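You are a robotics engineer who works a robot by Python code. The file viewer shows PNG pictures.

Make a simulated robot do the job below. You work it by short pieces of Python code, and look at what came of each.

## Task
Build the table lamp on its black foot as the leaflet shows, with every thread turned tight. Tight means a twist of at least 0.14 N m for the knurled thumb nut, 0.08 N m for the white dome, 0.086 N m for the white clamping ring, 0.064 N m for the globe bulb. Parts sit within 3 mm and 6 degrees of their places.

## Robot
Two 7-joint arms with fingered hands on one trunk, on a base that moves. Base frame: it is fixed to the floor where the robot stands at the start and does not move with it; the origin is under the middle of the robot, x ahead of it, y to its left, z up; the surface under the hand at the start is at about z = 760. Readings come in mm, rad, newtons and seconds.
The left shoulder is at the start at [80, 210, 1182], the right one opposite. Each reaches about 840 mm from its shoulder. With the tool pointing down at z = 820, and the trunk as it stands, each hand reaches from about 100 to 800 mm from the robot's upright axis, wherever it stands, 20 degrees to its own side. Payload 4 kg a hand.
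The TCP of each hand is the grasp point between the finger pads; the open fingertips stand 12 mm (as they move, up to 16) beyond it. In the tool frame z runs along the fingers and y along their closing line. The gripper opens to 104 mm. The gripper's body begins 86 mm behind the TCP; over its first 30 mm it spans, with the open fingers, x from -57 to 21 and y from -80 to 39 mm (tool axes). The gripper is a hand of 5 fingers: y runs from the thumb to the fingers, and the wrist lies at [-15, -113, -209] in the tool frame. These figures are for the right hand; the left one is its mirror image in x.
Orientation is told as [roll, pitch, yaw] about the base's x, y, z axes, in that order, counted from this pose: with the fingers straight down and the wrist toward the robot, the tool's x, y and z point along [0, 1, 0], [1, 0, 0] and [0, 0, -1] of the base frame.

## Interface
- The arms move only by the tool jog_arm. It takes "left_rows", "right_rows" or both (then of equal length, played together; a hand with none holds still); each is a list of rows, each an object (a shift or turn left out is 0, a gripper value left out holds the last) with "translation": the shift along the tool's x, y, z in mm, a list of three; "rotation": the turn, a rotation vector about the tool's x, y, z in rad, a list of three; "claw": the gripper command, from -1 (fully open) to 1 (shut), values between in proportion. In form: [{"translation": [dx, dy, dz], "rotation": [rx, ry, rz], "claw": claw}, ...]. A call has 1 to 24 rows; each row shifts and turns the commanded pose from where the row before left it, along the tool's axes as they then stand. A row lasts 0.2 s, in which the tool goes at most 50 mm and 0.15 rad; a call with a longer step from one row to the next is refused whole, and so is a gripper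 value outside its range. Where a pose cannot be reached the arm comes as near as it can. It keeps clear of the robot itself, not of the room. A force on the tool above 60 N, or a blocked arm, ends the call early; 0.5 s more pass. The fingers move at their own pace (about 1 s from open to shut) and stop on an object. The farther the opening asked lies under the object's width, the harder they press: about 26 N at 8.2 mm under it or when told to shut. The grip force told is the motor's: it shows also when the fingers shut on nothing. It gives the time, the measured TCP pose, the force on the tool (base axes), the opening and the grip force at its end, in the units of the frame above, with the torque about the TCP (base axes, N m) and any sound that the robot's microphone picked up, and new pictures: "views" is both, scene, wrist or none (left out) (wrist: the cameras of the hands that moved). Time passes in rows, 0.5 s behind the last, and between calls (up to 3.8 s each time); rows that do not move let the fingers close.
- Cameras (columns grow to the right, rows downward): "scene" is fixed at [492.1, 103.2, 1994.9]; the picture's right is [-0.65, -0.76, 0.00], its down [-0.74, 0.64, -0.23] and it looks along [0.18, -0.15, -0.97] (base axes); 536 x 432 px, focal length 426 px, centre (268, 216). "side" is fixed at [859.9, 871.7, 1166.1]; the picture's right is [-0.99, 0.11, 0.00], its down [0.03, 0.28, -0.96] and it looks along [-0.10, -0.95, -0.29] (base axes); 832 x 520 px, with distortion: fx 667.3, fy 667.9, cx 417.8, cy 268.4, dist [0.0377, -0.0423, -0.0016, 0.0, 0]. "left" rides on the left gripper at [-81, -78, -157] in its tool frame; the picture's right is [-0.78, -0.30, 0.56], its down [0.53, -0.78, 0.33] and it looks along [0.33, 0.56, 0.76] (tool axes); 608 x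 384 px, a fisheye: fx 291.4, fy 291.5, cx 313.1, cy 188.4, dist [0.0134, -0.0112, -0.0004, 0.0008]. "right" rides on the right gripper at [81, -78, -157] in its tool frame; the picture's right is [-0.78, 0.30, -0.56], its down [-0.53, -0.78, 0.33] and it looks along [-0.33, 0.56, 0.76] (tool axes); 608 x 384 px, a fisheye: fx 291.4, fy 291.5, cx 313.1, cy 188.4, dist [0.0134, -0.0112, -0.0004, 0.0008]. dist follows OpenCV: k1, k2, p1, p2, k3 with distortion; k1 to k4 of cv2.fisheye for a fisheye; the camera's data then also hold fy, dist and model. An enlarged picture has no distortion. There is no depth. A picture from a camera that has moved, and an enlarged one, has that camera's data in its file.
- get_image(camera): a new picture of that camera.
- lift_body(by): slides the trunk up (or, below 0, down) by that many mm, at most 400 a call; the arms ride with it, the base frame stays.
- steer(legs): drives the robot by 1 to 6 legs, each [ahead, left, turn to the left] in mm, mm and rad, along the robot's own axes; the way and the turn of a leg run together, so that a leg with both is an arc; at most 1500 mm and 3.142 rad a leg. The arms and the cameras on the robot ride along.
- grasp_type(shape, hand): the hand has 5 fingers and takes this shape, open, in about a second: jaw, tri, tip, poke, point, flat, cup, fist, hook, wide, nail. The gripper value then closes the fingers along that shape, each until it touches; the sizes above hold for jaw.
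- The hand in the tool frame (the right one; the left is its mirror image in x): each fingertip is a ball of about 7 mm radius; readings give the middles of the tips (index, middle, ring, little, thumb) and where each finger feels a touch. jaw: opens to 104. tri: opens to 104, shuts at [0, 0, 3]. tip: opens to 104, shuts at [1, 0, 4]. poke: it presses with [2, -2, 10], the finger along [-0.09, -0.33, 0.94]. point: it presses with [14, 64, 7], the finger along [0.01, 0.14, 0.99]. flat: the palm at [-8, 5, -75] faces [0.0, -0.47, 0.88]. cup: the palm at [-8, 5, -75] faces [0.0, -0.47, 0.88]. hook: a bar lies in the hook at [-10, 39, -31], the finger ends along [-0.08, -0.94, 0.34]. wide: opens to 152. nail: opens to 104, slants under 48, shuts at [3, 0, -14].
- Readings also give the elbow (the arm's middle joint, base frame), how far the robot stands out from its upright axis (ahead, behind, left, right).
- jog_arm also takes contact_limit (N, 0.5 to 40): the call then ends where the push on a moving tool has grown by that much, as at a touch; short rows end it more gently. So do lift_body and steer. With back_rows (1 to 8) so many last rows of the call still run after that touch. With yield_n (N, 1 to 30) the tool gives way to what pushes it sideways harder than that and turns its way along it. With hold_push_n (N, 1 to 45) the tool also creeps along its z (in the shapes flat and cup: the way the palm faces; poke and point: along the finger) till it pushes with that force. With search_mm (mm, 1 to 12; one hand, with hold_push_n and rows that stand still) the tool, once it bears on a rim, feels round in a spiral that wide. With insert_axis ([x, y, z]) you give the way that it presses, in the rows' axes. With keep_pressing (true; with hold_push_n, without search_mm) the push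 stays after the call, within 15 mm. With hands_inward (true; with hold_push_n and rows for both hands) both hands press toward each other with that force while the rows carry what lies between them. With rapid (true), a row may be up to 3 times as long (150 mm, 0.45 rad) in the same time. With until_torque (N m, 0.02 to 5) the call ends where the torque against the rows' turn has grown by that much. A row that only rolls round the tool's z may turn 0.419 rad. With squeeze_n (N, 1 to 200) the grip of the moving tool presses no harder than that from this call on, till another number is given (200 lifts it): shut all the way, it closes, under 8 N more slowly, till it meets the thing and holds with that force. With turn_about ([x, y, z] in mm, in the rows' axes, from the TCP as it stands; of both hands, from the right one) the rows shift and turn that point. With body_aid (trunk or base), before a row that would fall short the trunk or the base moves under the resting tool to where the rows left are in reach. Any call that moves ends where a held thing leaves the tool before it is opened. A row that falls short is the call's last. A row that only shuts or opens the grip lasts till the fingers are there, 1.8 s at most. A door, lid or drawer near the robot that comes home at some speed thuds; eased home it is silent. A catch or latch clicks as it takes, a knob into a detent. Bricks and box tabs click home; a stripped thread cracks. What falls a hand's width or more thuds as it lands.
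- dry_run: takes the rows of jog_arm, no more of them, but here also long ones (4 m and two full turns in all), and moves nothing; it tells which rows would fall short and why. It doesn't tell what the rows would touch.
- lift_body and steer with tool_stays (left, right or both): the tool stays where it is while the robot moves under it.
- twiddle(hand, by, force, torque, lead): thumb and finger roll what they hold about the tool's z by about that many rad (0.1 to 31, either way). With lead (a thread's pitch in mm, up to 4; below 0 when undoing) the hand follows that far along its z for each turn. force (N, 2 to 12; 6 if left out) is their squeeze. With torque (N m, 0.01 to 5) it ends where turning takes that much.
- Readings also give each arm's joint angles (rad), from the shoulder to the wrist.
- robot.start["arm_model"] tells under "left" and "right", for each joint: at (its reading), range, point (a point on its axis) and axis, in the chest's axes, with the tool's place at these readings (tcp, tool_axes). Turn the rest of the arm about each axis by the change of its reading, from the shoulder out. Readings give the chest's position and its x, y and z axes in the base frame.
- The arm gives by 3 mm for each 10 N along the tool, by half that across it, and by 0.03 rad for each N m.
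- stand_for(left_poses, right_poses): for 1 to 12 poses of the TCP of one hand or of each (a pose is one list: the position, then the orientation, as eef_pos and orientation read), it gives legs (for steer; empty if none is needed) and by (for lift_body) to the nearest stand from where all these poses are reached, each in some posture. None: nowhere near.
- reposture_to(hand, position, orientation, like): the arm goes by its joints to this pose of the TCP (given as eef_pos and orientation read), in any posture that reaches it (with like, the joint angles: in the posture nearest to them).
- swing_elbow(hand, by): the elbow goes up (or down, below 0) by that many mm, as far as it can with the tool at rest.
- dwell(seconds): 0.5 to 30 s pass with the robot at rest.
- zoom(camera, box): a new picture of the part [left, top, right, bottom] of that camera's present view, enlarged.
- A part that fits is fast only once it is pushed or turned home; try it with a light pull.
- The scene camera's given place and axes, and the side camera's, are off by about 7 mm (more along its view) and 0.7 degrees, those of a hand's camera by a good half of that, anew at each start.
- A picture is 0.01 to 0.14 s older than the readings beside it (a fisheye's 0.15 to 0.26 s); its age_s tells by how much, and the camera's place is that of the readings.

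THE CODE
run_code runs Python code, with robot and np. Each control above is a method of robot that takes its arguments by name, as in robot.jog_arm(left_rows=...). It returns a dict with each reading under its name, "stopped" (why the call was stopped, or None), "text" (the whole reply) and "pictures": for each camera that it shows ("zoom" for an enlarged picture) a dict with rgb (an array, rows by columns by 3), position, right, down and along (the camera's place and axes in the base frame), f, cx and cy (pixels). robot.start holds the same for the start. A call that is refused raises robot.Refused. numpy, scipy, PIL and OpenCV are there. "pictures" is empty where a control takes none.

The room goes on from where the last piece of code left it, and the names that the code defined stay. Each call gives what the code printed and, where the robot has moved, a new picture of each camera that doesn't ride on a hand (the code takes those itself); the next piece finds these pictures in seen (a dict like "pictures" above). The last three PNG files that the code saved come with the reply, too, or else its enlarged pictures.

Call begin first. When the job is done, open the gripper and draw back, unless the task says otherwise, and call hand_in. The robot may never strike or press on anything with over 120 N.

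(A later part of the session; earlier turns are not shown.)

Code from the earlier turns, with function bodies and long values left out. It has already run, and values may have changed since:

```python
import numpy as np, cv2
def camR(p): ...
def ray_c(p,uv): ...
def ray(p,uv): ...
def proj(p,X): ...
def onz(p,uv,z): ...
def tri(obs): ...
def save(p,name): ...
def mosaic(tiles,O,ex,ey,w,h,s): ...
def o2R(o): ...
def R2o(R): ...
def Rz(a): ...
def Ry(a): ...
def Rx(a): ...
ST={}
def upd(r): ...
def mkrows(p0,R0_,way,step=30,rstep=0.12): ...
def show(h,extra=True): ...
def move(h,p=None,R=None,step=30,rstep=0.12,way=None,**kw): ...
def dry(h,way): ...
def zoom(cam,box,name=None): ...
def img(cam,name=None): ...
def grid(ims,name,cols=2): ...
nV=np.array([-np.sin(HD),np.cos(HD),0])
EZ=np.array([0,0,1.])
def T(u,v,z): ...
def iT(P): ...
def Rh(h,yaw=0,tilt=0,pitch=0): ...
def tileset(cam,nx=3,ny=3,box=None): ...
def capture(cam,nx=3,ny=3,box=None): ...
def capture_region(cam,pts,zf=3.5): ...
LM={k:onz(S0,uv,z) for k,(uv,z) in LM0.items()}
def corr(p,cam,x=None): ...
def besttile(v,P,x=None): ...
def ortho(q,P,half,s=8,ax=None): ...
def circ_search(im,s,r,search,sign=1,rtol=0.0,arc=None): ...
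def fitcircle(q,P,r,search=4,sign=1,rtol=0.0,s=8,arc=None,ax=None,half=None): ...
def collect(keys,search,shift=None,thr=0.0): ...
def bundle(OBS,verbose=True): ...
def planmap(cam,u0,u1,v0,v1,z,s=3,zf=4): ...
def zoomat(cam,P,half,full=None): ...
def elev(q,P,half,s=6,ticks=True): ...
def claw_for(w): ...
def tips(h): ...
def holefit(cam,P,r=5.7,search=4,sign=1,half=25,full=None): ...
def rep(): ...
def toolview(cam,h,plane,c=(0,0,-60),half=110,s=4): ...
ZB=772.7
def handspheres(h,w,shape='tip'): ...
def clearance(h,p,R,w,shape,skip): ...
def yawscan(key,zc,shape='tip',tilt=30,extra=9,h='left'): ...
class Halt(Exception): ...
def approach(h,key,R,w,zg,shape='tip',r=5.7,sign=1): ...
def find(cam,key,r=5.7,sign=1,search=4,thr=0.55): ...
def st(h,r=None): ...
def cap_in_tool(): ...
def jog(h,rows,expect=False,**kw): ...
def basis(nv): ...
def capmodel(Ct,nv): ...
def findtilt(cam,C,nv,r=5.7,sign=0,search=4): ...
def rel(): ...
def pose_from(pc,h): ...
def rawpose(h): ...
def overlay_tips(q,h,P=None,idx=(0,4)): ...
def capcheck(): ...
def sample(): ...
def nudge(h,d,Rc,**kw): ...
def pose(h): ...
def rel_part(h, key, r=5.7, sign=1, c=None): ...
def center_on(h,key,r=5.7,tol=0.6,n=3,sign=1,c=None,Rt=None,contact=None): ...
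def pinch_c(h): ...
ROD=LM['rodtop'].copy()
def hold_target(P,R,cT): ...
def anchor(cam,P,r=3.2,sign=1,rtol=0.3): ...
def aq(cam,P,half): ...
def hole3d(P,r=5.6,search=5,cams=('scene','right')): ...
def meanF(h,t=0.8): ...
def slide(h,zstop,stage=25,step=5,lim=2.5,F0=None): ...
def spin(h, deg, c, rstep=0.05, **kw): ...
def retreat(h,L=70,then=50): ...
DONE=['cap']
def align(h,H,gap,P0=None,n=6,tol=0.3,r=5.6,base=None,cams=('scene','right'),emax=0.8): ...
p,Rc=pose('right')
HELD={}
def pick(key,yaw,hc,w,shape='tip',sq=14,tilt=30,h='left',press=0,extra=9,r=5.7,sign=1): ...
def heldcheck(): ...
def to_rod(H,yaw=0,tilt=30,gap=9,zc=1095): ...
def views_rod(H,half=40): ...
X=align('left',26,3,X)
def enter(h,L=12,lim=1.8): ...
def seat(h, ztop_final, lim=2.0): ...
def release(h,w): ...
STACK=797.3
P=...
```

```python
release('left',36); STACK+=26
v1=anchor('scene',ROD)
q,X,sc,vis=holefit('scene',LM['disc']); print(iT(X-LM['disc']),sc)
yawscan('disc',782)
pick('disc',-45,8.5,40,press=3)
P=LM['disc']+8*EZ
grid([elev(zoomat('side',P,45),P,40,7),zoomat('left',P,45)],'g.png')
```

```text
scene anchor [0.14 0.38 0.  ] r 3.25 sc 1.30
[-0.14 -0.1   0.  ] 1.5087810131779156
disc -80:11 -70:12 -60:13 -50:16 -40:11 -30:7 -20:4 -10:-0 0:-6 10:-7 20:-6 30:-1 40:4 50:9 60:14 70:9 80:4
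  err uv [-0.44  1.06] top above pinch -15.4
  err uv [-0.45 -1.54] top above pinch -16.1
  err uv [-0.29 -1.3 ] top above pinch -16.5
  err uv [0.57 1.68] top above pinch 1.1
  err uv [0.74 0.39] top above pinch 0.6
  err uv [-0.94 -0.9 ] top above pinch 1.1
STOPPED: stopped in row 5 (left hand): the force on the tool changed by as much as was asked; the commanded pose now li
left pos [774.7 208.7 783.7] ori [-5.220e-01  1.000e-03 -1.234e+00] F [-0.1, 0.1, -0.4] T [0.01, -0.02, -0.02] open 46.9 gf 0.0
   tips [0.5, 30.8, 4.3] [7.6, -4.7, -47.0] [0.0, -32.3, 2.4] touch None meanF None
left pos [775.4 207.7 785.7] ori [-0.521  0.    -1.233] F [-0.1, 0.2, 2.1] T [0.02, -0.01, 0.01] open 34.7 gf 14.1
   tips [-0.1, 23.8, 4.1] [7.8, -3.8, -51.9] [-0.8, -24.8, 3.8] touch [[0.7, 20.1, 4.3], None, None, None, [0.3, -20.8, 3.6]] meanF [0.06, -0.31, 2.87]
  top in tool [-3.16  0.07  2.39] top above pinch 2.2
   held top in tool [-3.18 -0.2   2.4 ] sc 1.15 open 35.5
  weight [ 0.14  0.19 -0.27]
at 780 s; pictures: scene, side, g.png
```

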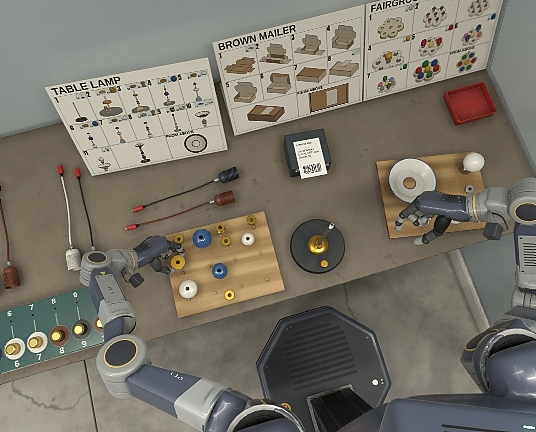

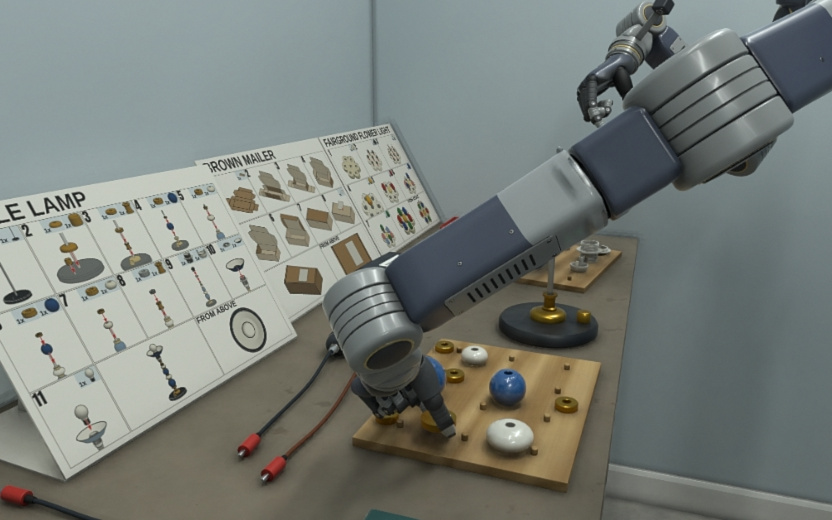

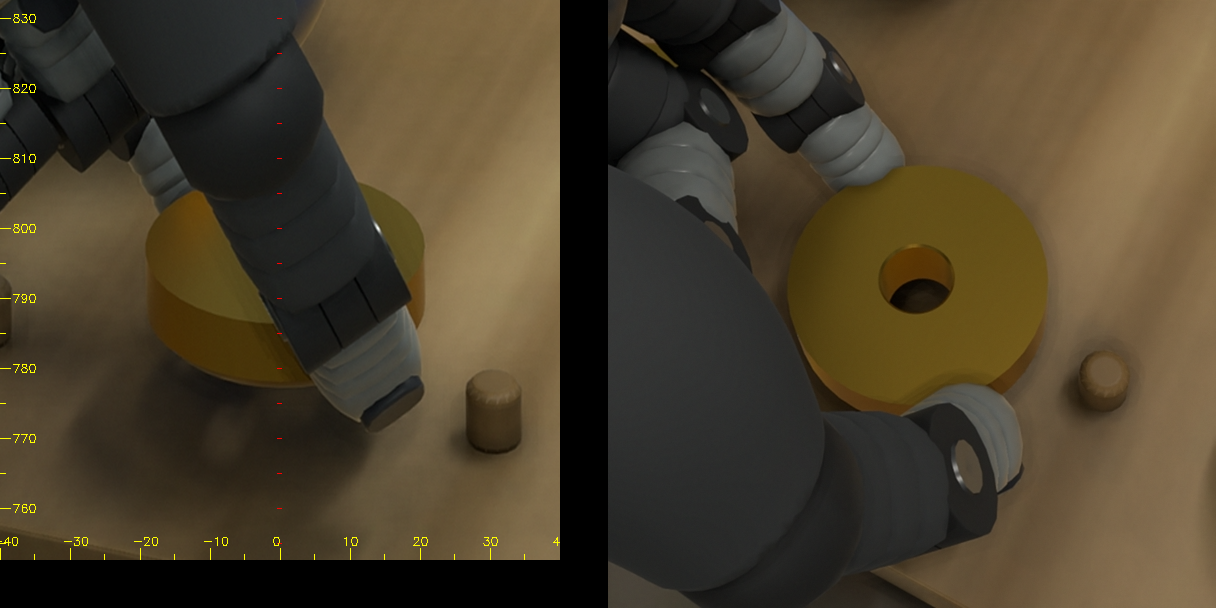

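```python
X=to_rod(12); X=align('left',12,3,X); views_rod(12,30)
if enter('left',12):
    slide('left',1025,stage=15,step=3)
    seat('left',STACK+12)
    release('left',52); STACK+=12
    P=np.r_[ROD[:2],STACK-15]; v1=anchor('scene',ROD)
    save(elev(zoomat('side',P,60),P,50,6),'z1.png')
```

```text
held top in tool [-3.42  0.21  2.54] sc 1.20 open 35.7
scene anchor [0.14 0.38 0.  ] r 3.25 sc 1.30
right anchor [0.7 1.3 0. ] r 3.15 sc 1.33
[ 0.73  2.42 16.87] [0.74, 0.29] 4.35
  off [ 1.49  2.75 -0.98] [0.65, 0.29] 5.24
Traceback (most recent call last):
  File "code66", line 1, in <module>
    X=to_rod(12); X=align('left',12,3,X); views_rod(12,30)
                    ~~~~~^^^^^^^^^^^^^^^
  File "code58", line 8, in align
    if min(scs)<0.55 or e>emax: grid(vs,'bad.png'); raise Halt('hole not seen well')
                                                    ^^^^^^^^^^^^^^^^^^^^^^^^^^^^^^^^
Halt: hole not seen well
at 787 s; pictures: scene, side, bad.png
```

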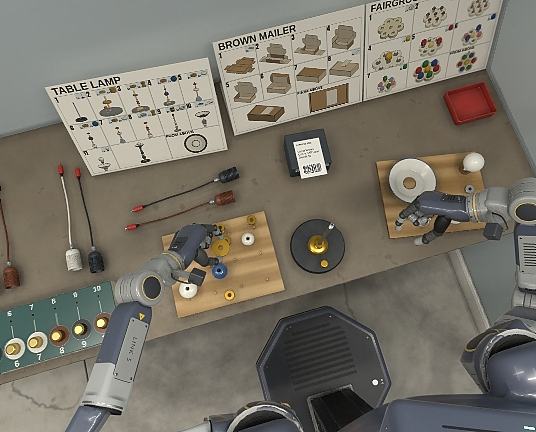

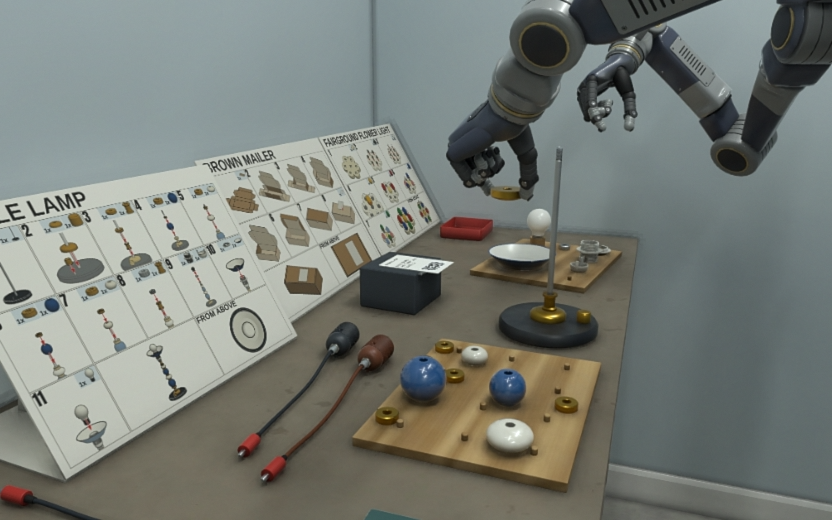

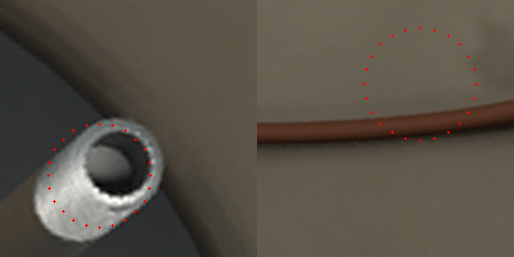

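```python
print(ST['text'][-900:]); print(iT(ST['left_eef_pos']),ST['left_orientation'],ST['left_joint angles'],iT(ST['left_elbow']))
```

```text
ft hand out of reach, approached as far as the arm can: row 1 (row 1: the arm would meet the robot's body; short by 13.0 mm and 0.017 rad)
right_eef_pos: [421.0, -235.8, 1081.0]
right_orientation: [0.608, -0.001, 0.162]
right_ft_force: [-0.5, -0.3, 0.2]
right_ft_torque: [0.03, 0.02, 0.01]
right_opening: 32.4
right_gripper_force: 0.1
right_shape: tip
right_fingertips: [[0.7, 23.9, 3.9], [-8.0, -3.0, -46.7], [-25.4, -6.8, -54.9], [-36.1, -8.9, -61.7], [-0.6, -25.2, 3.2]]
right_joint angles: [1.26, 0.895, -0.911, 1.957, 1.709, -1.728, 0.164]
right_elbow: [115.4, -353.8, 1030.1]
left joints allow a turn about the tool's z of: [3.142, 0.0]
trunk travel left (down, up): [-606.0, 234.0]
robot x, y, heading: [181.5, 94.9, -0.443]
stands out: [510.0, 270.0, 567.0, 499.0]
chest position: [182.4, 92.7, 1229.8]
chest axes: [[0.903, -0.4297, -0.0019], [0.4297, 0.903, -0.0001], [0.0018, -0.0007, 1.0]]
[ 571.39566745  381.22938137 1033.4       ] [-0.523, 0.0, -0.774] [1.347, 1.803, -1.845, 1.817, -0.754, 0.614, 2.985] [ 247.07869764  660.31865578 1304.8       ]
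at 787 s; pictures: none, as the robot has not moved
```

```python
def jog(h,rows,expect=False,**kw):
    r=None
    for i in range(0,len(rows),24):
        ST.pop(h+'_touch',None); ST.pop(h+'_mean force',None)
        r=upd(robot.jog_arm(**{h+'_rows':rows[i:i+24]},**kw))
        for l in r['text'].split('\n'):
            if any(w in l for w in('sound','heard','click','thud','crack')): print('SOUND:',l)
            if 'out of reach' in l: print(l); raise Halt(l)
        if r['stopped']:
            print('STOPPED:',r['stopped'][:70])
            if not expect or 'left the tool' in r['stopped']: st(h,r); raise Halt(r['stopped'])
            break
    return r
r=upd(robot.swing_elbow(hand='left',by=-120)); print(r['text'][:200],r['stopped']); print(iT(ST['left_eef_pos']),ST['left_orientation'],ST['left_joint angles'],iT(ST['left_elbow'])); heldcheck()
```

```text
time: 787.2
left_eef_pos: [680.2, 97.9, 1033.5]
left_orientation: [-0.522, -0.002, -0.774]
left_ft_force: [0.7, 0.1, -0.6]
left_ft_torque: [0.02, -0.01, 0.0]
left_opening: 35.7
left_gripper_force: 6.5 None
[ 571.62329514  381.44889364 1033.5       ] [-0.522, -0.002, -0.774] [1.351, 1.789, -1.834, 1.817, -0.778, 0.623, 3.0] [ 246.66401933  662.11533102 1299.2       ]
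   held top in tool [-3.38  0.24  2.51] sc 1.19 open 35.7
at 787 s; pictures: scene, side, 1313_zoom.png
```

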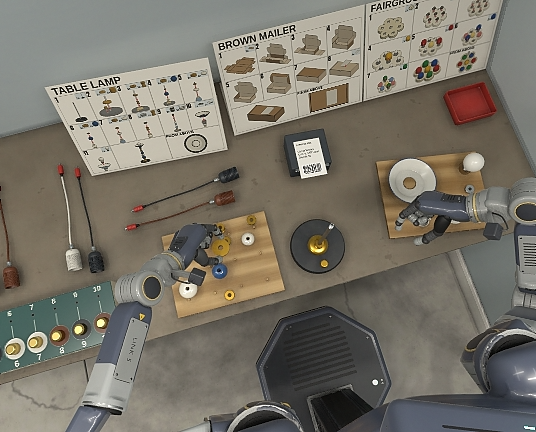

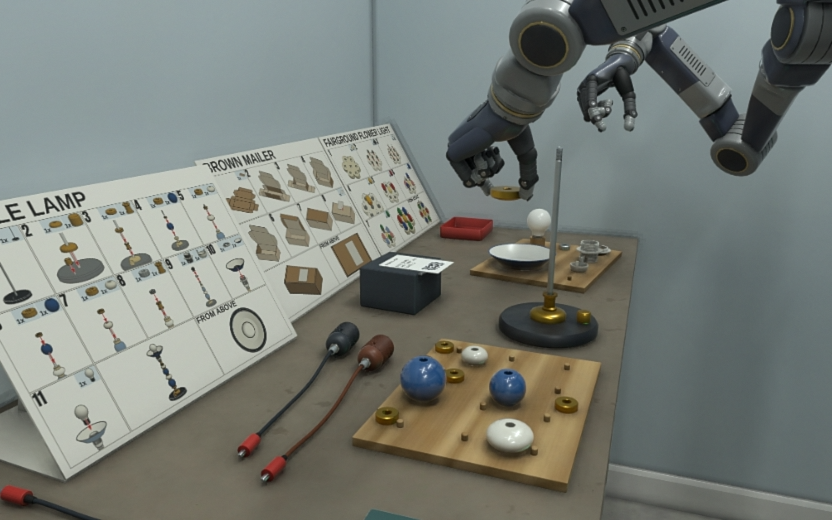

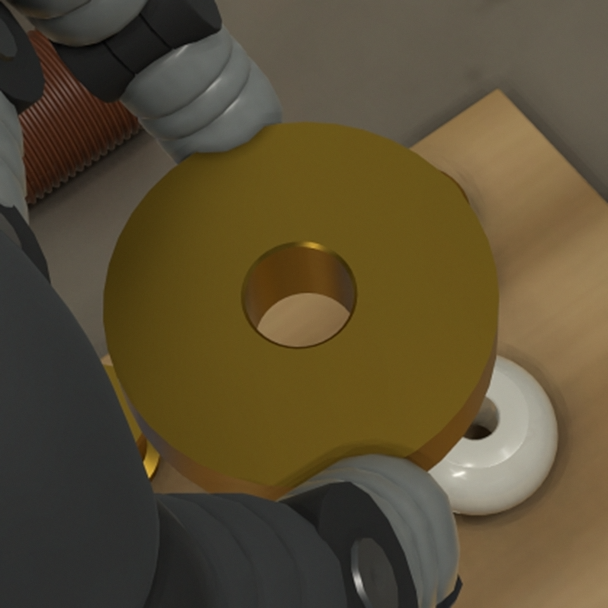

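```python
R=Rh('left',-45,30); tg=LM['disc']+12*EZ-R@HELD['c']
way=[(T(583,518,960),R),(np.r_[tg[:2],860],R),(tg,R)]
print(dry('left',way)[:300])
for w in way:
    move('left',w[0],w[1],step=12,rstep=0.06); print(iT(ST['left_eef_pos']).round(),ST['left_joint angles'],iT(ST['left_elbow']).round(),ST['left_gripper_force'])
heldcheck()
```

```text
every row is in reach
left fingertips at the last pose, as now bent (base frame): [[781.0, 184.0, 794.0], [808.0, 222.0, 845.0], [824.0, 230.0, 841.0], [836.0, 236.0, 840.0], [764.0, 231.0, 795.0]]
[582. 518. 960.] [1.203, 1.485, -1.808, 1.056, -0.7, 1.353, 2.192] [ 293.  659. 1209.] 6.6
[612. 522. 860.] [1.005, 1.281, -1.84, 0.688, -0.73, 1.36, 1.99] [ 338.  626. 1150.] 6.5
[609. 522. 795.] [0.894, 1.147, -1.824, 0.438, -0.726, 1.375, 1.833] [ 360.  598. 1113.] 6.4
   held top in tool [-3.16 -0.16  2.39] sc 1.09 open 34.2
at 795 s; pictures: scene, side, 1324_zoom.png
```

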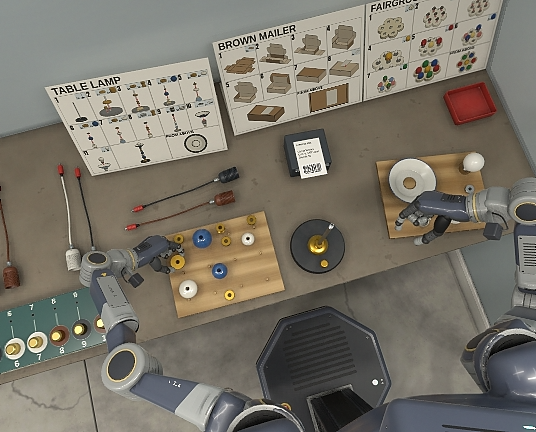

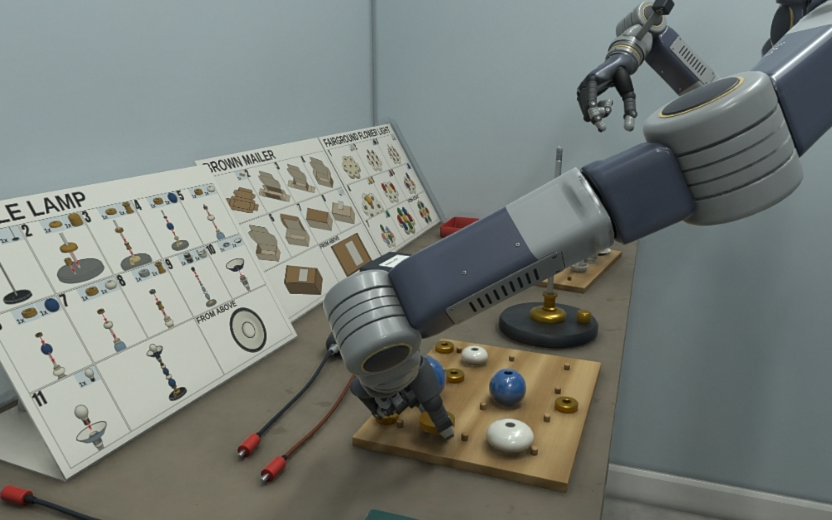

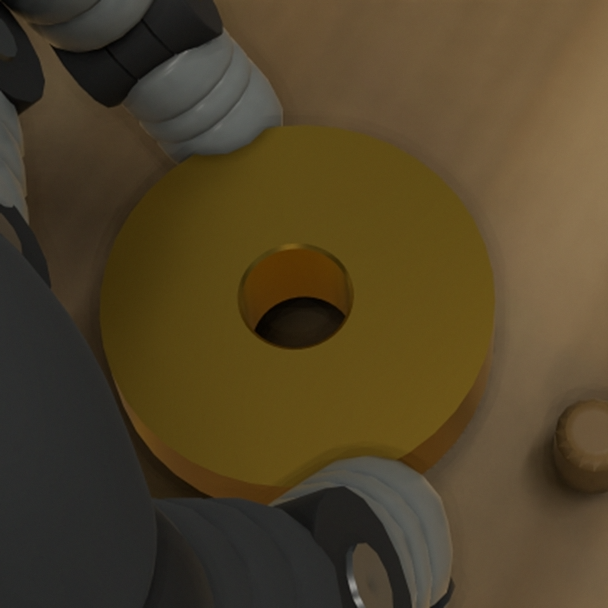

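```python
_,Rc=pose('left'); dn=Rc.T@(-EZ)
r=jog('left',[{'translation':list(dn*1.2)}]*14,contact_limit=2,expect=True); st('left',r)
nudge('left',0.5*EZ,Rc); jog('left',[{'claw':claw_for(50)}],squeeze_n=200)
p,Rc=pose('left'); move('left',p+30*EZ,step=8); move('left',T(560,520,1020),step=25)
R=Rh('left',-20,30)
r=upd(robot.reposture_to(hand='left',position=[float(t) for t in T(570,500,1020)],orientation=[float(t) for t in R2o(R)],like=[0.9,0.7,-0.6,1.6,1.0,-1.7,-0.4]))
print(r['stopped'],iT(ST['left_eef_pos']).round(),ST['left_joint angles'],iT(ST['left_elbow']).round())
q,X,sc,vis=holefit('left',LM['disc'],search=6); print(iT(X-LM['disc']),sc); LM['disc']=X
```

```text
STOPPED: stopped in row 12 (left hand): the force on the tool changed by as muc
left pos [774.9 207.8 784.8] ori [-0.522 -0.007 -1.232] F [-0.3, -0.2, 0.2] T [0.02, 0.02, 0.0] open 31.6 gf 6.4
   tips [-0.1, 23.8, 4.1] [7.9, -1.7, -59.0] [-0.8, -26.3, 3.1] touch [[0.4, 18.9, 3.4], None, None, None, [-0.9, -20.9, 4.0]] meanF None
None [ 571.  501. 1020.] [1.353, 0.974, -0.976, 1.51, 1.574, -1.587, -0.194] [ 238.  611. 1053.]
[ 2.22 -4.62  0.  ] 0.1564973205206989
at 808 s; pictures: scene, side, 1337_zoom.png
```

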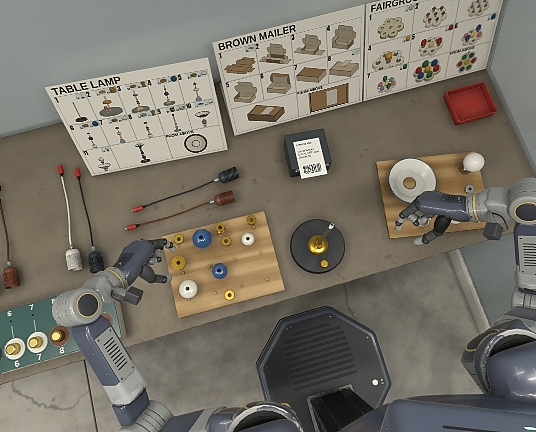

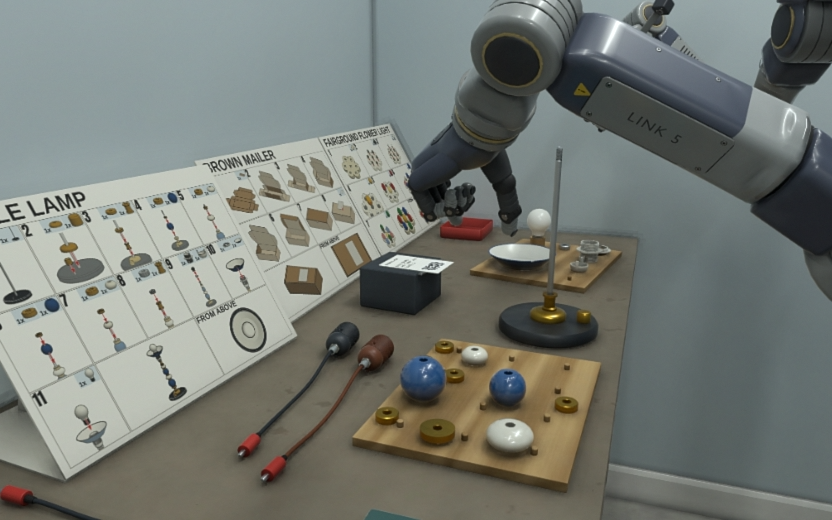

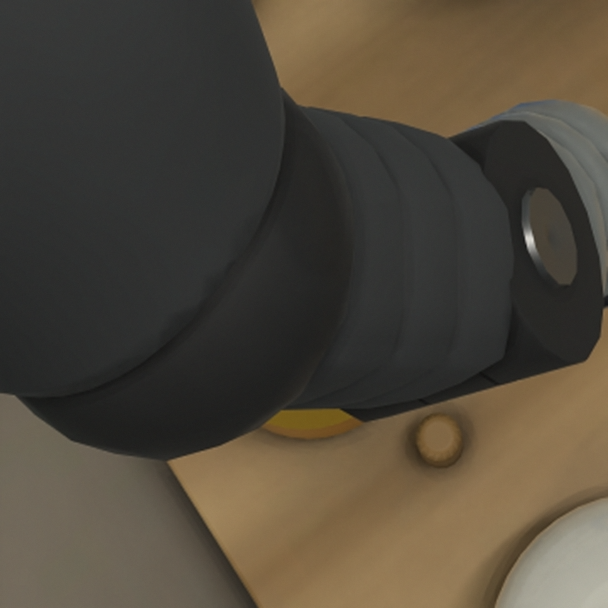

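```python
def refind(key,search=8,r=5.7):
    q,X,sc,vis=holefit('scene',LM[key],r,search=search,half=35)
    print(key,'shift',iT(X-LM[key]).round(2),'sc %.2f'%sc)
    if sc<0.9: save(q,'bad.png'); raise Halt('not found '+key)
    LM[key]=X
refind('disc')
def tidy(h,zt=1020):
    dz=zt-ST[h+'_elbow'][2]
    if dz<-15:
        r=upd(robot.swing_elbow(hand=h,by=float(dz)))
        if r['stopped']: raise Halt(r['stopped'])
    print('  elbow',iT(ST[h+'_elbow']).round(),ST[h+'_joint angles'])
tidy('left')
pick('disc',-45,8.5,40,press=5,tilt=26,sq=12); tidy('left'); st('left')
```

```text
disc shift [-2.54  5.78  0.  ] sc 1.41
  elbow [ 263.  580. 1027.] [1.236, 0.862, -0.749, 1.511, 1.419, -1.73, -0.204]
  err uv [1.23 2.31] top above pinch -17.7
  err uv [0.32 0.1 ] top above pinch -17.1
  err uv [-0.54 -0.76] top above pinch -1.0
  err uv [-0.31 -0.68] top above pinch -1.0
STOPPED: stopped in row 6 (left hand): the force on the tool changed by as much
left pos [773.6 209.2 784.8] ori [-4.590e-01  1.000e-03 -1.225e+00] F [-0.6, -0.3, -0.5] T [-0.02, 0.01, -0.01] open 47.5 gf 0.0
   tips [0.1, 31.9, 4.7] [8.8, -3.3, -46.8] [0.1, -31.6, 2.0] touch None meanF None
left pos [776.  207.4 783.8] ori [-0.456 -0.004 -1.225] F [0.2, 0.0, 3.7] T [-0.04, -0.01, 0.01] open 33.8 gf 11.8
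   tips [1.0, 22.2, 3.9] [8.6, -4.1, -52.6] [-0.3, -25.8, 3.2] touch [[1.0, 19.6, 5.7], None, None, None, [0.7, -22.2, 2.6]] meanF [0.23, -0.08, 3.98]
  top in tool [-3.03 -1.28  1.7 ] top above pinch 2.7
   held top in tool [-3.34 -1.64  1.86] sc 1.10 open 34.4
  weight [-0.1  -0.03 -0.02]
  elbow [ 328.  556. 1030.] [0.897, 0.887, -0.827, 0.599, 1.381, -1.539, -1.187]
left pos [774.6 209.  795.7] ori [-4.570e-01 -1.000e-03 -1.226e+00] F [-0.3, 0.4, -0.3] T [0.02, -0.01, 0.0] open 31.8 gf 5.1
   tips [0.9, 24.7, 4.0] [9.0, -3.1, -57.6] [-0.6, -26.4, 3.6] touch [[1.7, 18.8, 3.8], None, None, None, [-2.2, -20.2, 3.5]] meanF [-0.1, -0.03, -0.02]
at 822 s; pictures: scene, side, 1362_zoom.png, 1369_zoom.png, 1374_zoom.png
```

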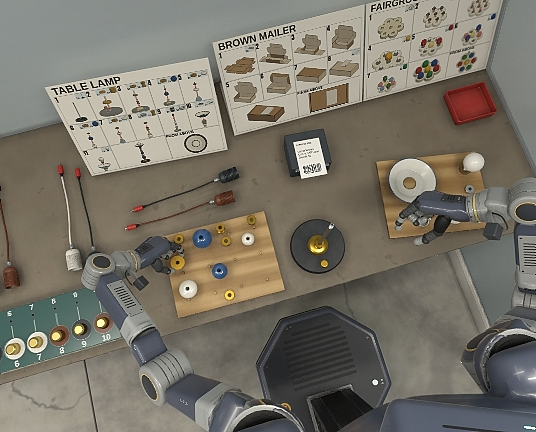

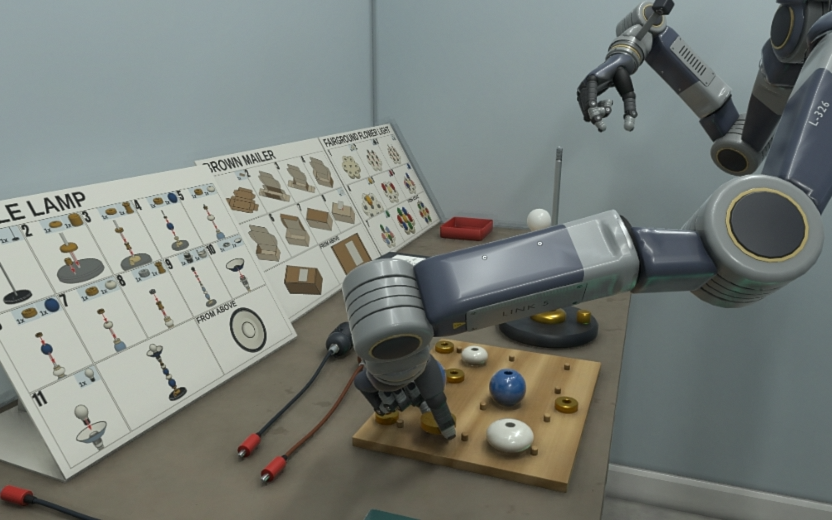

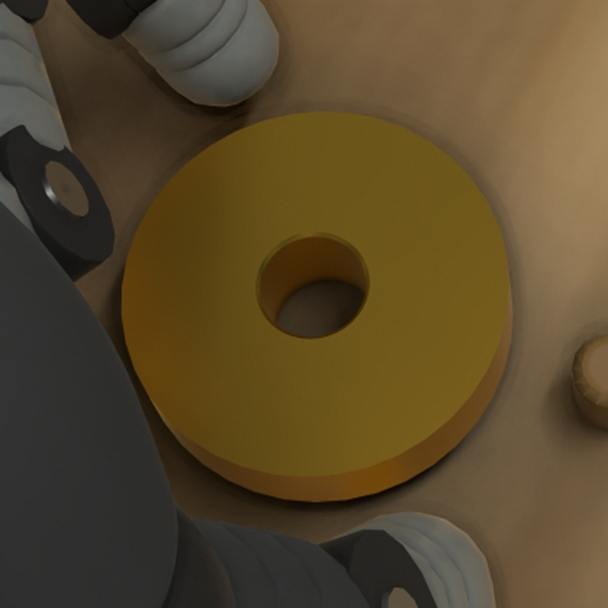

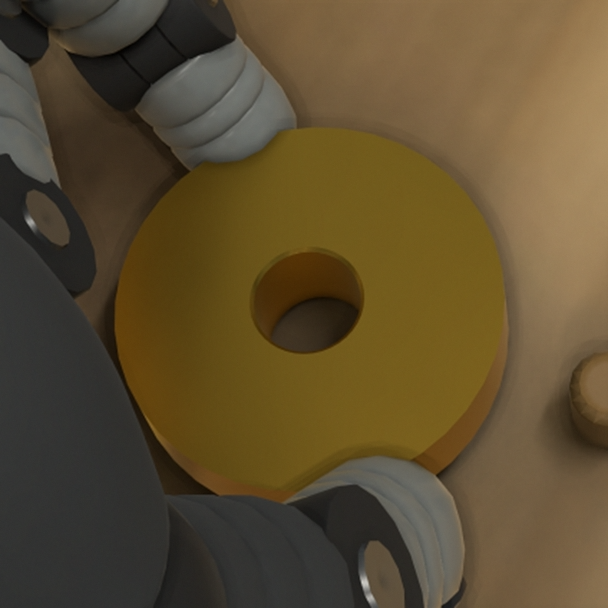

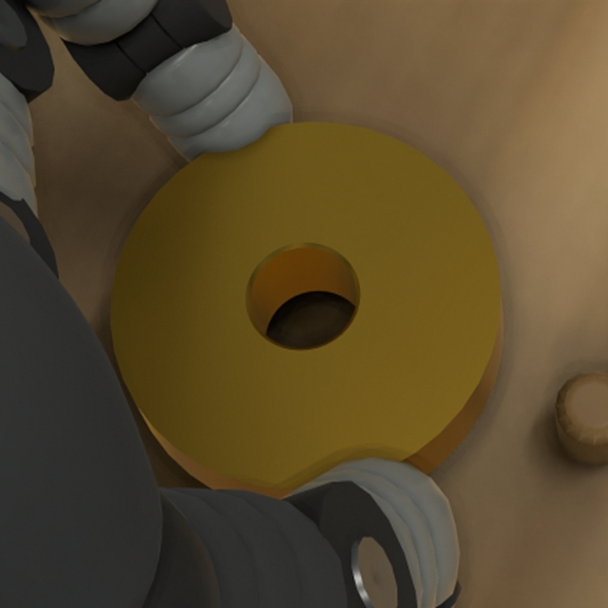

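```python
def to_rod(H,yaw=0,tilt=30,gap=9,zc=1095):
    h=HELD['h']; p,Rc=pose(h); Rr=Rh(h,yaw,tilt)
    move(h,np.r_[p[:2],max(p[2],870)],step=10)
    u,v,_=iT(p); w1=(T(0.5*(u+560),max(v,330),960),Rr); w2=(T(560,280,zc+H-20),Rr)
    move(h,way=[w1],step=15,rstep=0.07); tidy(h,1020)
    t=dry(h,[w2,(ROD+(H+gap)*EZ-Rr@HELD['c'],Rr)])
    if not t.startswith('every'): raise Halt(t)
    move(h,way=[w2],step=18,rstep=0.07)
    c0=HELD['c']; ct=heldcheck()
    if np.linalg.norm(ct-c0)>3: raise Halt('moved in hand')
    HELD['c']=ct
    v1=anchor('scene',ROD); v2=anchor('right',ROD)
    move(h,ROD+(H+gap)*EZ-Rr@ct,Rr,step=14); print('  elbow',iT(ST[h+'_elbow']).round(),ST[h+'_joint angles'])
    X,scs,e,vs=hole3d(ROD+(H+gap)*EZ); print(iT(X-ROD).round(2),scs,e); return X
def finish(H,w,L=12):
    global STACK
    if not enter('left',L): raise Halt('did not enter')
    zt=STACK+H-(pose('left')[1]@HELD['c'])[2]
    slide('left',max(zt+7,pose('left')[0][2]-24),stage=12,step=3)
    seat('left',STACK+H)
    release('left',w); STACK+=H; tidy('left')
    P=np.r_[ROD[:2],STACK-25]; v1=anchor('scene',ROD)
    save(elev(zoomat('side',P,60),P,50,6),'z1.png')
X=to_rod(12,tilt=26); X=align('left',12,3,X); views_rod(12,30)
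finish(12,52)
```

```text
elbow [228. 537. 982.] [1.319, 0.63, -0.773, 1.649, 1.08, -1.548, -0.093]
   held top in tool [-3.5  -1.27  1.93] sc 1.13 open 33.8
scene anchor [0.14 0.38 0.  ] r 3.25 sc 1.30
right anchor [1.06 1.5  0.  ] r 3.15 sc 1.31
  elbow [ 435.  455. 1061.] [0.274, 1.004, -1.005, 2.061, 0.604, -1.733, 1.356]
   (right cam reading moved 0.88)
[ 1.78  0.82 22.22] [0.85, 1.32] 0.28
   (right cam reading moved 0.88)
  off [2.04 1.18 6.93] [0.85, 1.37] 0.34
   (right cam reading moved 0.79)
  off [ 0.36  0.78 -1.57] [1.08, 1.33] 0.25
   (right cam reading moved 0.76)
  off [-0.25  0.23  0.34] [1.06, 1.35] 0.51
   (right cam reading moved 0.79)
  off [0.06 0.3  1.07] [1.06, 1.32] 0.15
   (right cam reading moved 0.79)
  off [-0.35  0.13  1.28] [1.05, 1.32] 0.21
   (right cam reading moved 0.71)
  off [-0.44  0.11  0.1 ] [1.06, 1.32] 0.04
   (right cam reading moved 0.79)
  off [-0.27 -0.44 -1.57] [1.06, 1.35] 0.05
   (right cam reading moved 0.79)
  entered? True [-0.17 -0.3  -0.36]
  z 1047 F uvz [ 0.11  0.01 -0.13] elbow [ 414.  458. 1036.]
  z 1036 F uvz [-0.19 -0.18 -0.21] elbow [ 406.  463. 1029.]
  z 996 F uvz [-0.59  0.43  0.31] elbow [ 376.  471. 1007.]
  z 955 F uvz [-0.39  0.28 -0.1 ] elbow [346. 480. 990.]
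  z 916 F uvz [0.92 0.82 0.81] elbow [318. 479. 979.]
  z 875 F uvz [ 0.04 -0.26 -0.3 ] elbow [290. 478. 962.]
  z 842 F uvz [ 0.07 -0.11 -0.27] elbow [274. 480. 959.]
STOPPED: stopped in row 9 (left hand): the force on the tool changed by as much
  top at 834.4, expected 835.3 [ 0.03 -0.03  0.47]
  elbow [ 265.  556. 1002.] [1.141, 0.693, -1.705, 2.091, 0.466, -1.157, 1.04]
scene anchor [0.14 0.38 0.  ] r 3.25 sc 1.30
at 868 s; pictures: scene, side, g.png, z1.png
```

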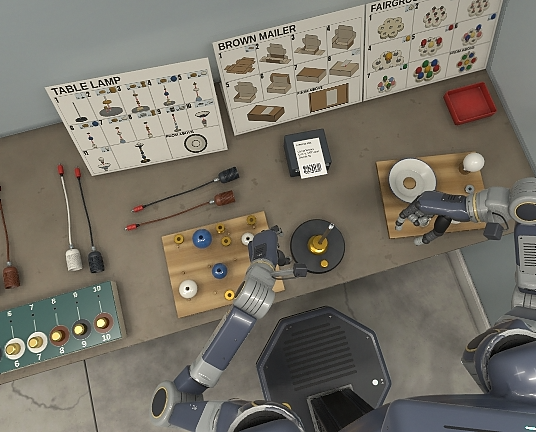

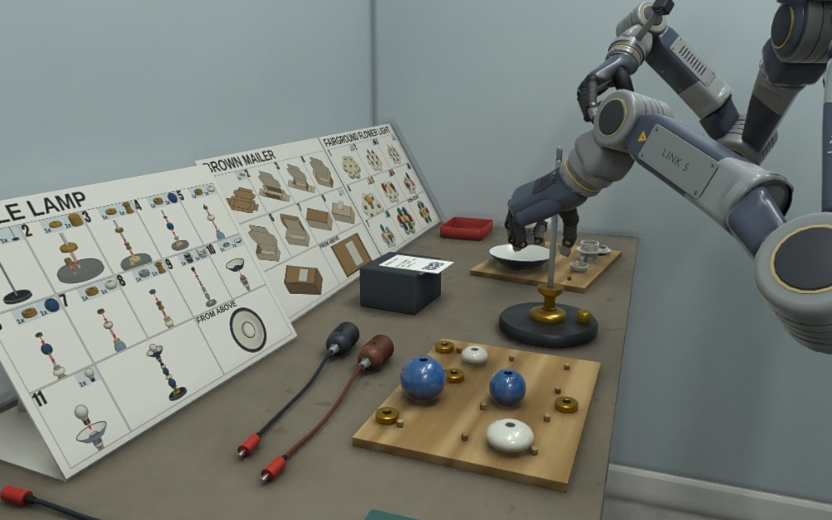

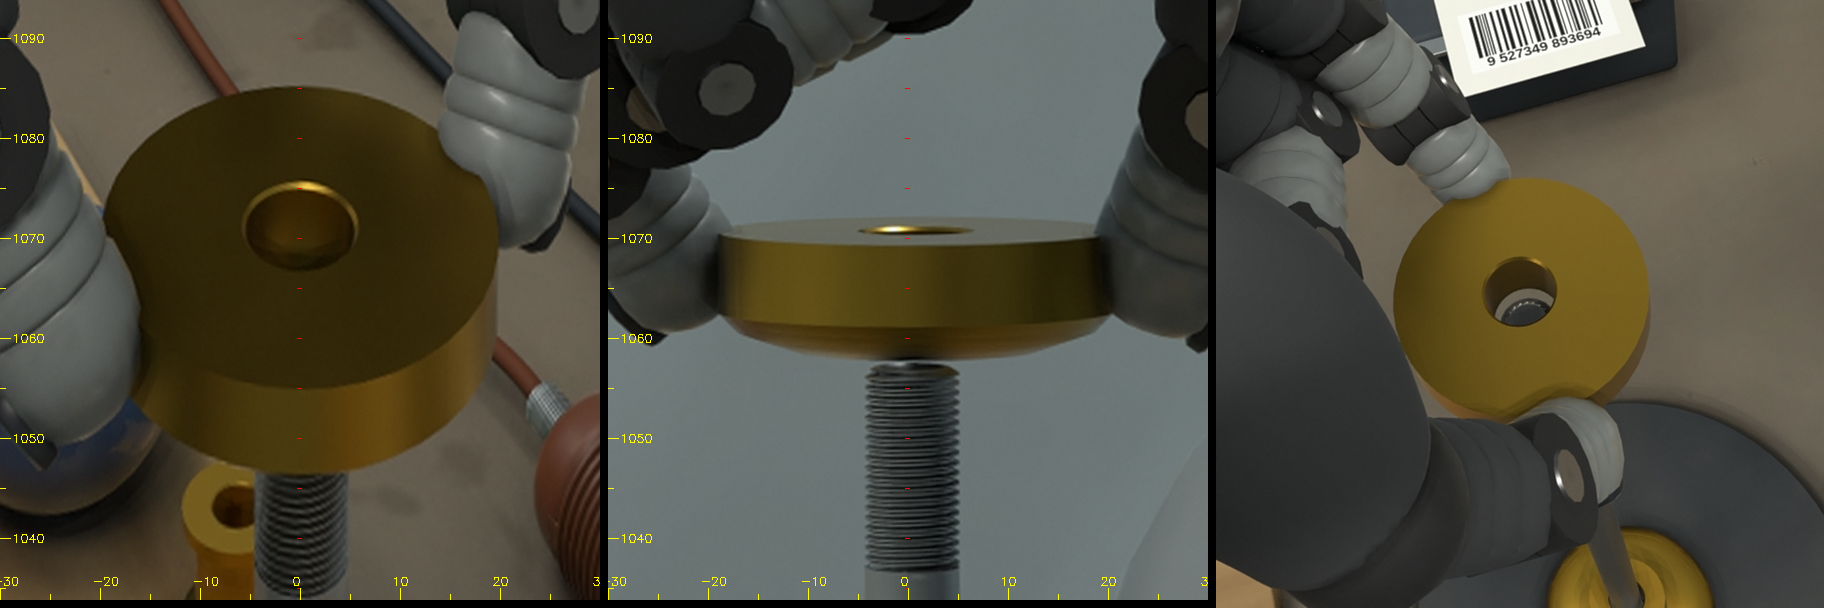

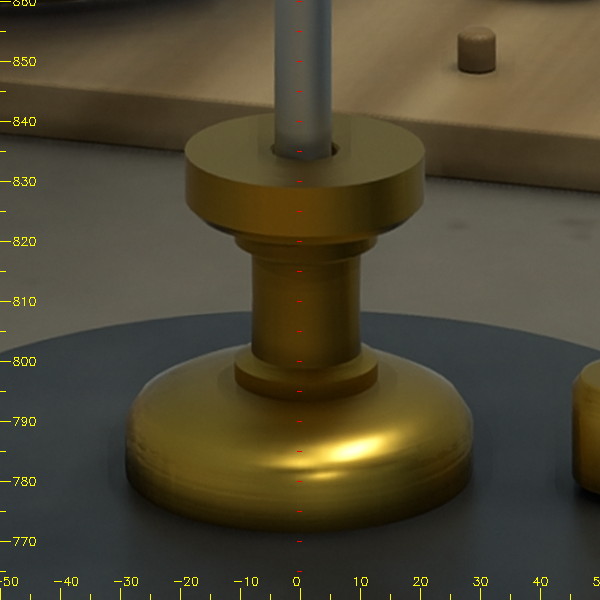

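```python
move('left',T(580,400,950),Rh('left',-10,30),step=30); tidy('left',1000)
refind('bigblue'); yawscan('bigblue',797,'tri')
def pinch_c(h): return np.array([-0.7 if h=='left' else 0.0,0,3.7])
pick('bigblue',0,24.5,57,shape='tri',sq=18,extra=10); st('left')
P=LM['bigblue']-12*EZ
grid([elev(zoomat('side',P,55),P,45,6),zoomat('left',P,55)],'g.png')
```

```text
elbow [ 215.  569. 1005.] [1.421, 0.737, -1.283, 1.782, 1.251, -1.269, 0.093]
bigblue shift [-4.7  -6.26  0.  ] sc 0.26
Traceback (most recent call last):
  File "code73", line 2, in <module>
    refind('bigblue'); yawscan('bigblue',797,'tri')
    ~~~~~~^^^^^^^^^^^
  File "code71", line 4, in refind
    if sc<0.9: save(q,'bad.png'); raise Halt('not found '+key)
                                  ^^^^^^^^^^^^^^^^^^^^^^^^^^^^
Halt: not found bigblue
at 871 s; pictures: scene, side, bad.png
```

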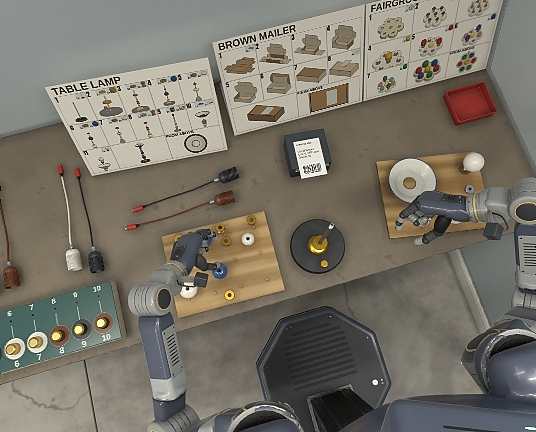

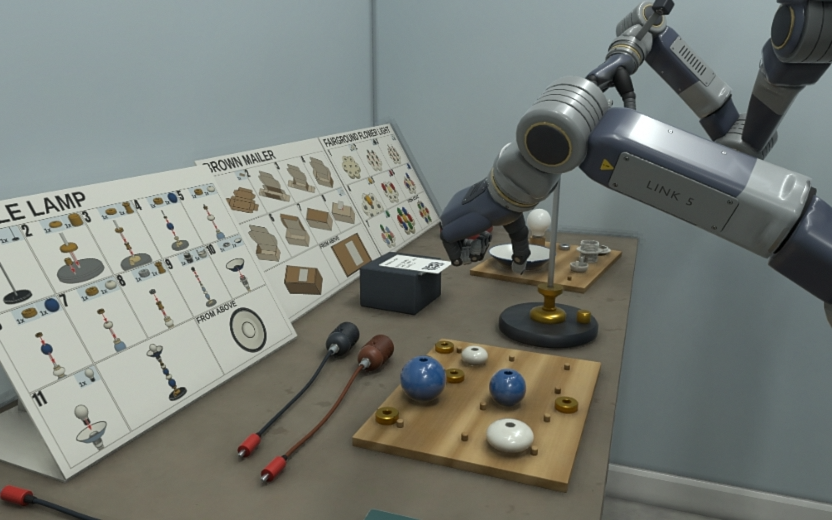

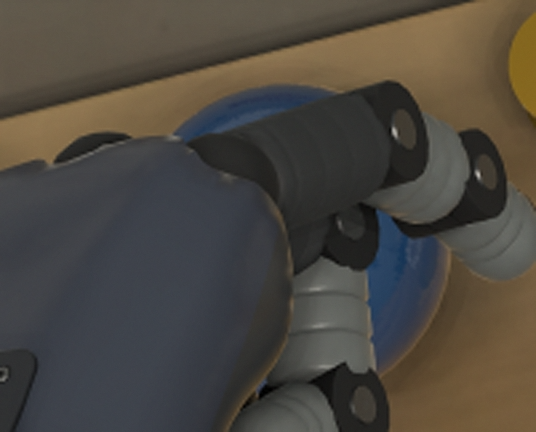

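```python
def pinch_c(h): return np.array([-0.7 if h=='left' else 0.0,0,3.7])
yawscan('bigblue',797,'tri')
pick('bigblue',0,24.5,57,shape='tri',sq=18,extra=10); st('left')
P=LM['bigblue']-12*EZ
grid([elev(zoomat('side',P,55),P,45,6),zoomat('left',P,55)],'g.png')
```

```text
bigblue -80:-7 -70:-2 -60:1 -50:3 -40:8 -30:14 -20:21 -10:27 0:27 10:27 20:27 30:20 40:14 50:11 60:10 70:11 80:11
  err uv [-1.75 -0.55] top above pinch -18.0
  err uv [-1.76 -1.66] top above pinch -17.8
  err uv [1.97 1.22] top above pinch -18.3
  err uv [0.85 1.29] top above pinch 28.0
  err uv [1.49 0.91] top above pinch 27.9
  err uv [-1.06 -1.18] top above pinch 28.2
left pos [779.7 113.7 798.6] ori [-0.52  -0.006 -0.444] F [-0.4, -1.1, 0.3] T [-0.01, -0.01, 0.0] open 48.0 gf 17.8
   tips [-9.3, 31.7, 3.9] [9.4, 30.9, 3.7] [-0.1, -33.0, 2.4] touch [[-7.4, 28.2, 3.4], [6.8, 25.9, 3.7], None, None, [-1.2, -28.3, 2.2]] meanF [0.19, -0.12, 0.16]
  top in tool [-16.37   1.   -19.82] top above pinch 28.2
   held top in tool [-16.61   1.27 -19.68] sc 1.29 open 47.0
  weight [-0.17 -0.15 -1.19]
left pos [780.7 114.7 812. ] ori [-0.52  -0.006 -0.444] F [-0.4, 1.0, -0.9] T [-0.02, -0.03, 0.0] open 47.0 gf 18.0
   tips [-9.3, 31.7, 3.9] [9.4, 30.9, 3.7] [-1.2, -33.5, 2.4] touch [[-8.8, 28.0, 4.3], [8.0, 26.7, 2.6], None, None, [-1.8, -26.9, 2.2]] meanF [-0.17, -0.15, -1.19]
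at 887 s; pictures: scene, side, g.png
```

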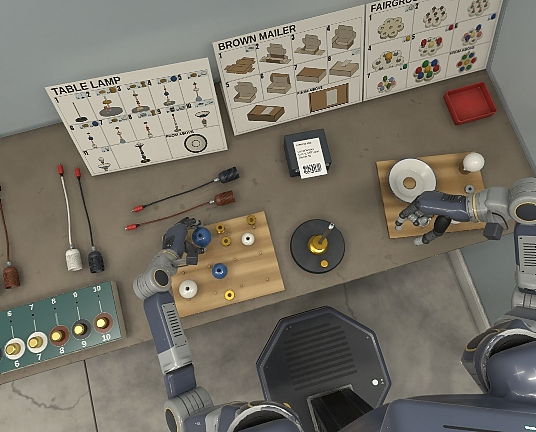

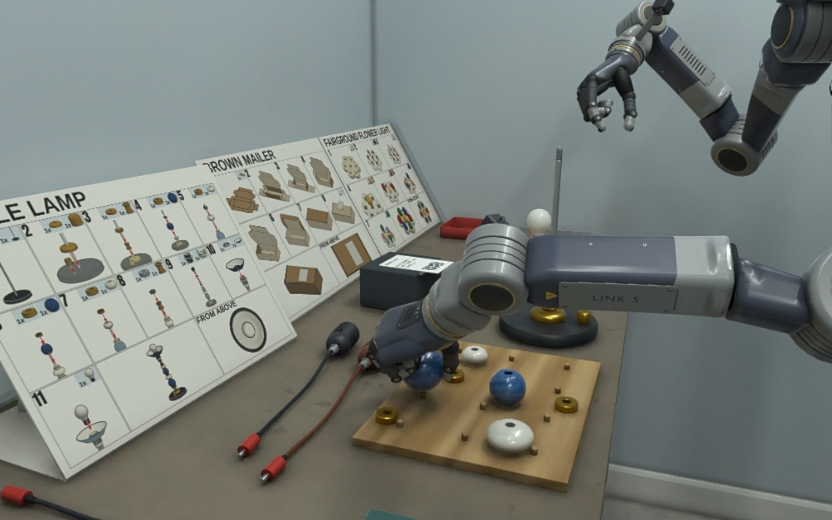

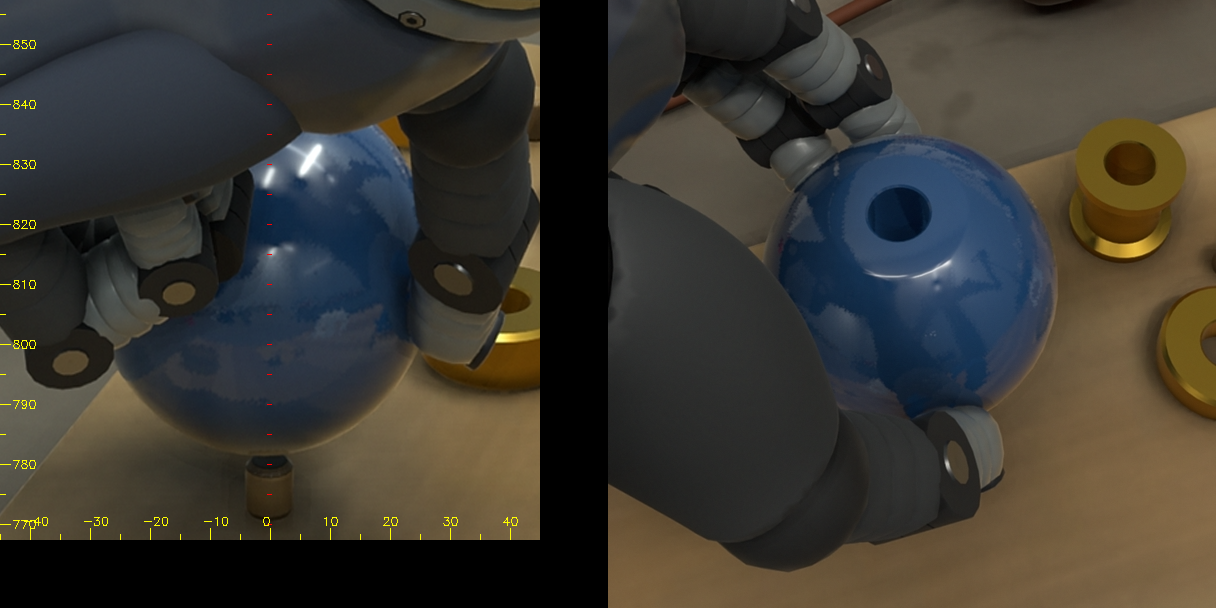

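```python
X=to_rod(52,gap=10); X=align('left',52,4,X); st('left'); views_rod(52,42)
```

```text
elbow [ 217.  574. 1010.] [1.393, 0.768, -1.187, 1.733, 1.199, -1.258, 0.202]
   held top in tool [-17.04   1.25 -19.43] sc 1.40 open 46.9
scene anchor [0.14 0.38 0.  ] r 3.25 sc 1.30
right anchor [0.42 0.7  0.  ] r 3.15 sc 1.33
  elbow [ 448.  507. 1124.] [0.433, 1.229, -1.189, 2.093, 0.796, -1.541, 1.583]
   (right cam reading moved 0.51)
[ 1.43 -0.73 62.15] [1.21, 1.34] 0.34
   (right cam reading moved 0.51)
  off [ 1.43 -0.75  6.13] [1.21, 1.33] 0.32
   (right cam reading moved 0.59)
  off [0.7  0.22 0.08] [1.19, 1.35] 0.05
   (right cam reading moved 1.40)
  off [ 0.23 -0.15 -0.28] [1.19, 1.35] 0.13
left pos [ 547.7 -122.4 1086. ] ori [-0.524  0.    -0.442] F [0.4, -0.5, -0.1] T [0.01, -0.01, 0.03] open 46.8 gf 17.5
   tips [-8.3, 32.3, 3.9] [8.6, 31.0, 3.8] [0.1, -32.9, 3.6] touch [[-8.6, 28.1, 3.4], [7.1, 26.0, 2.8], None, None, [-1.7, -28.0, 1.2]] meanF None
   (right cam reading moved 1.40)
at 898 s; pictures: scene, side, g.png
```

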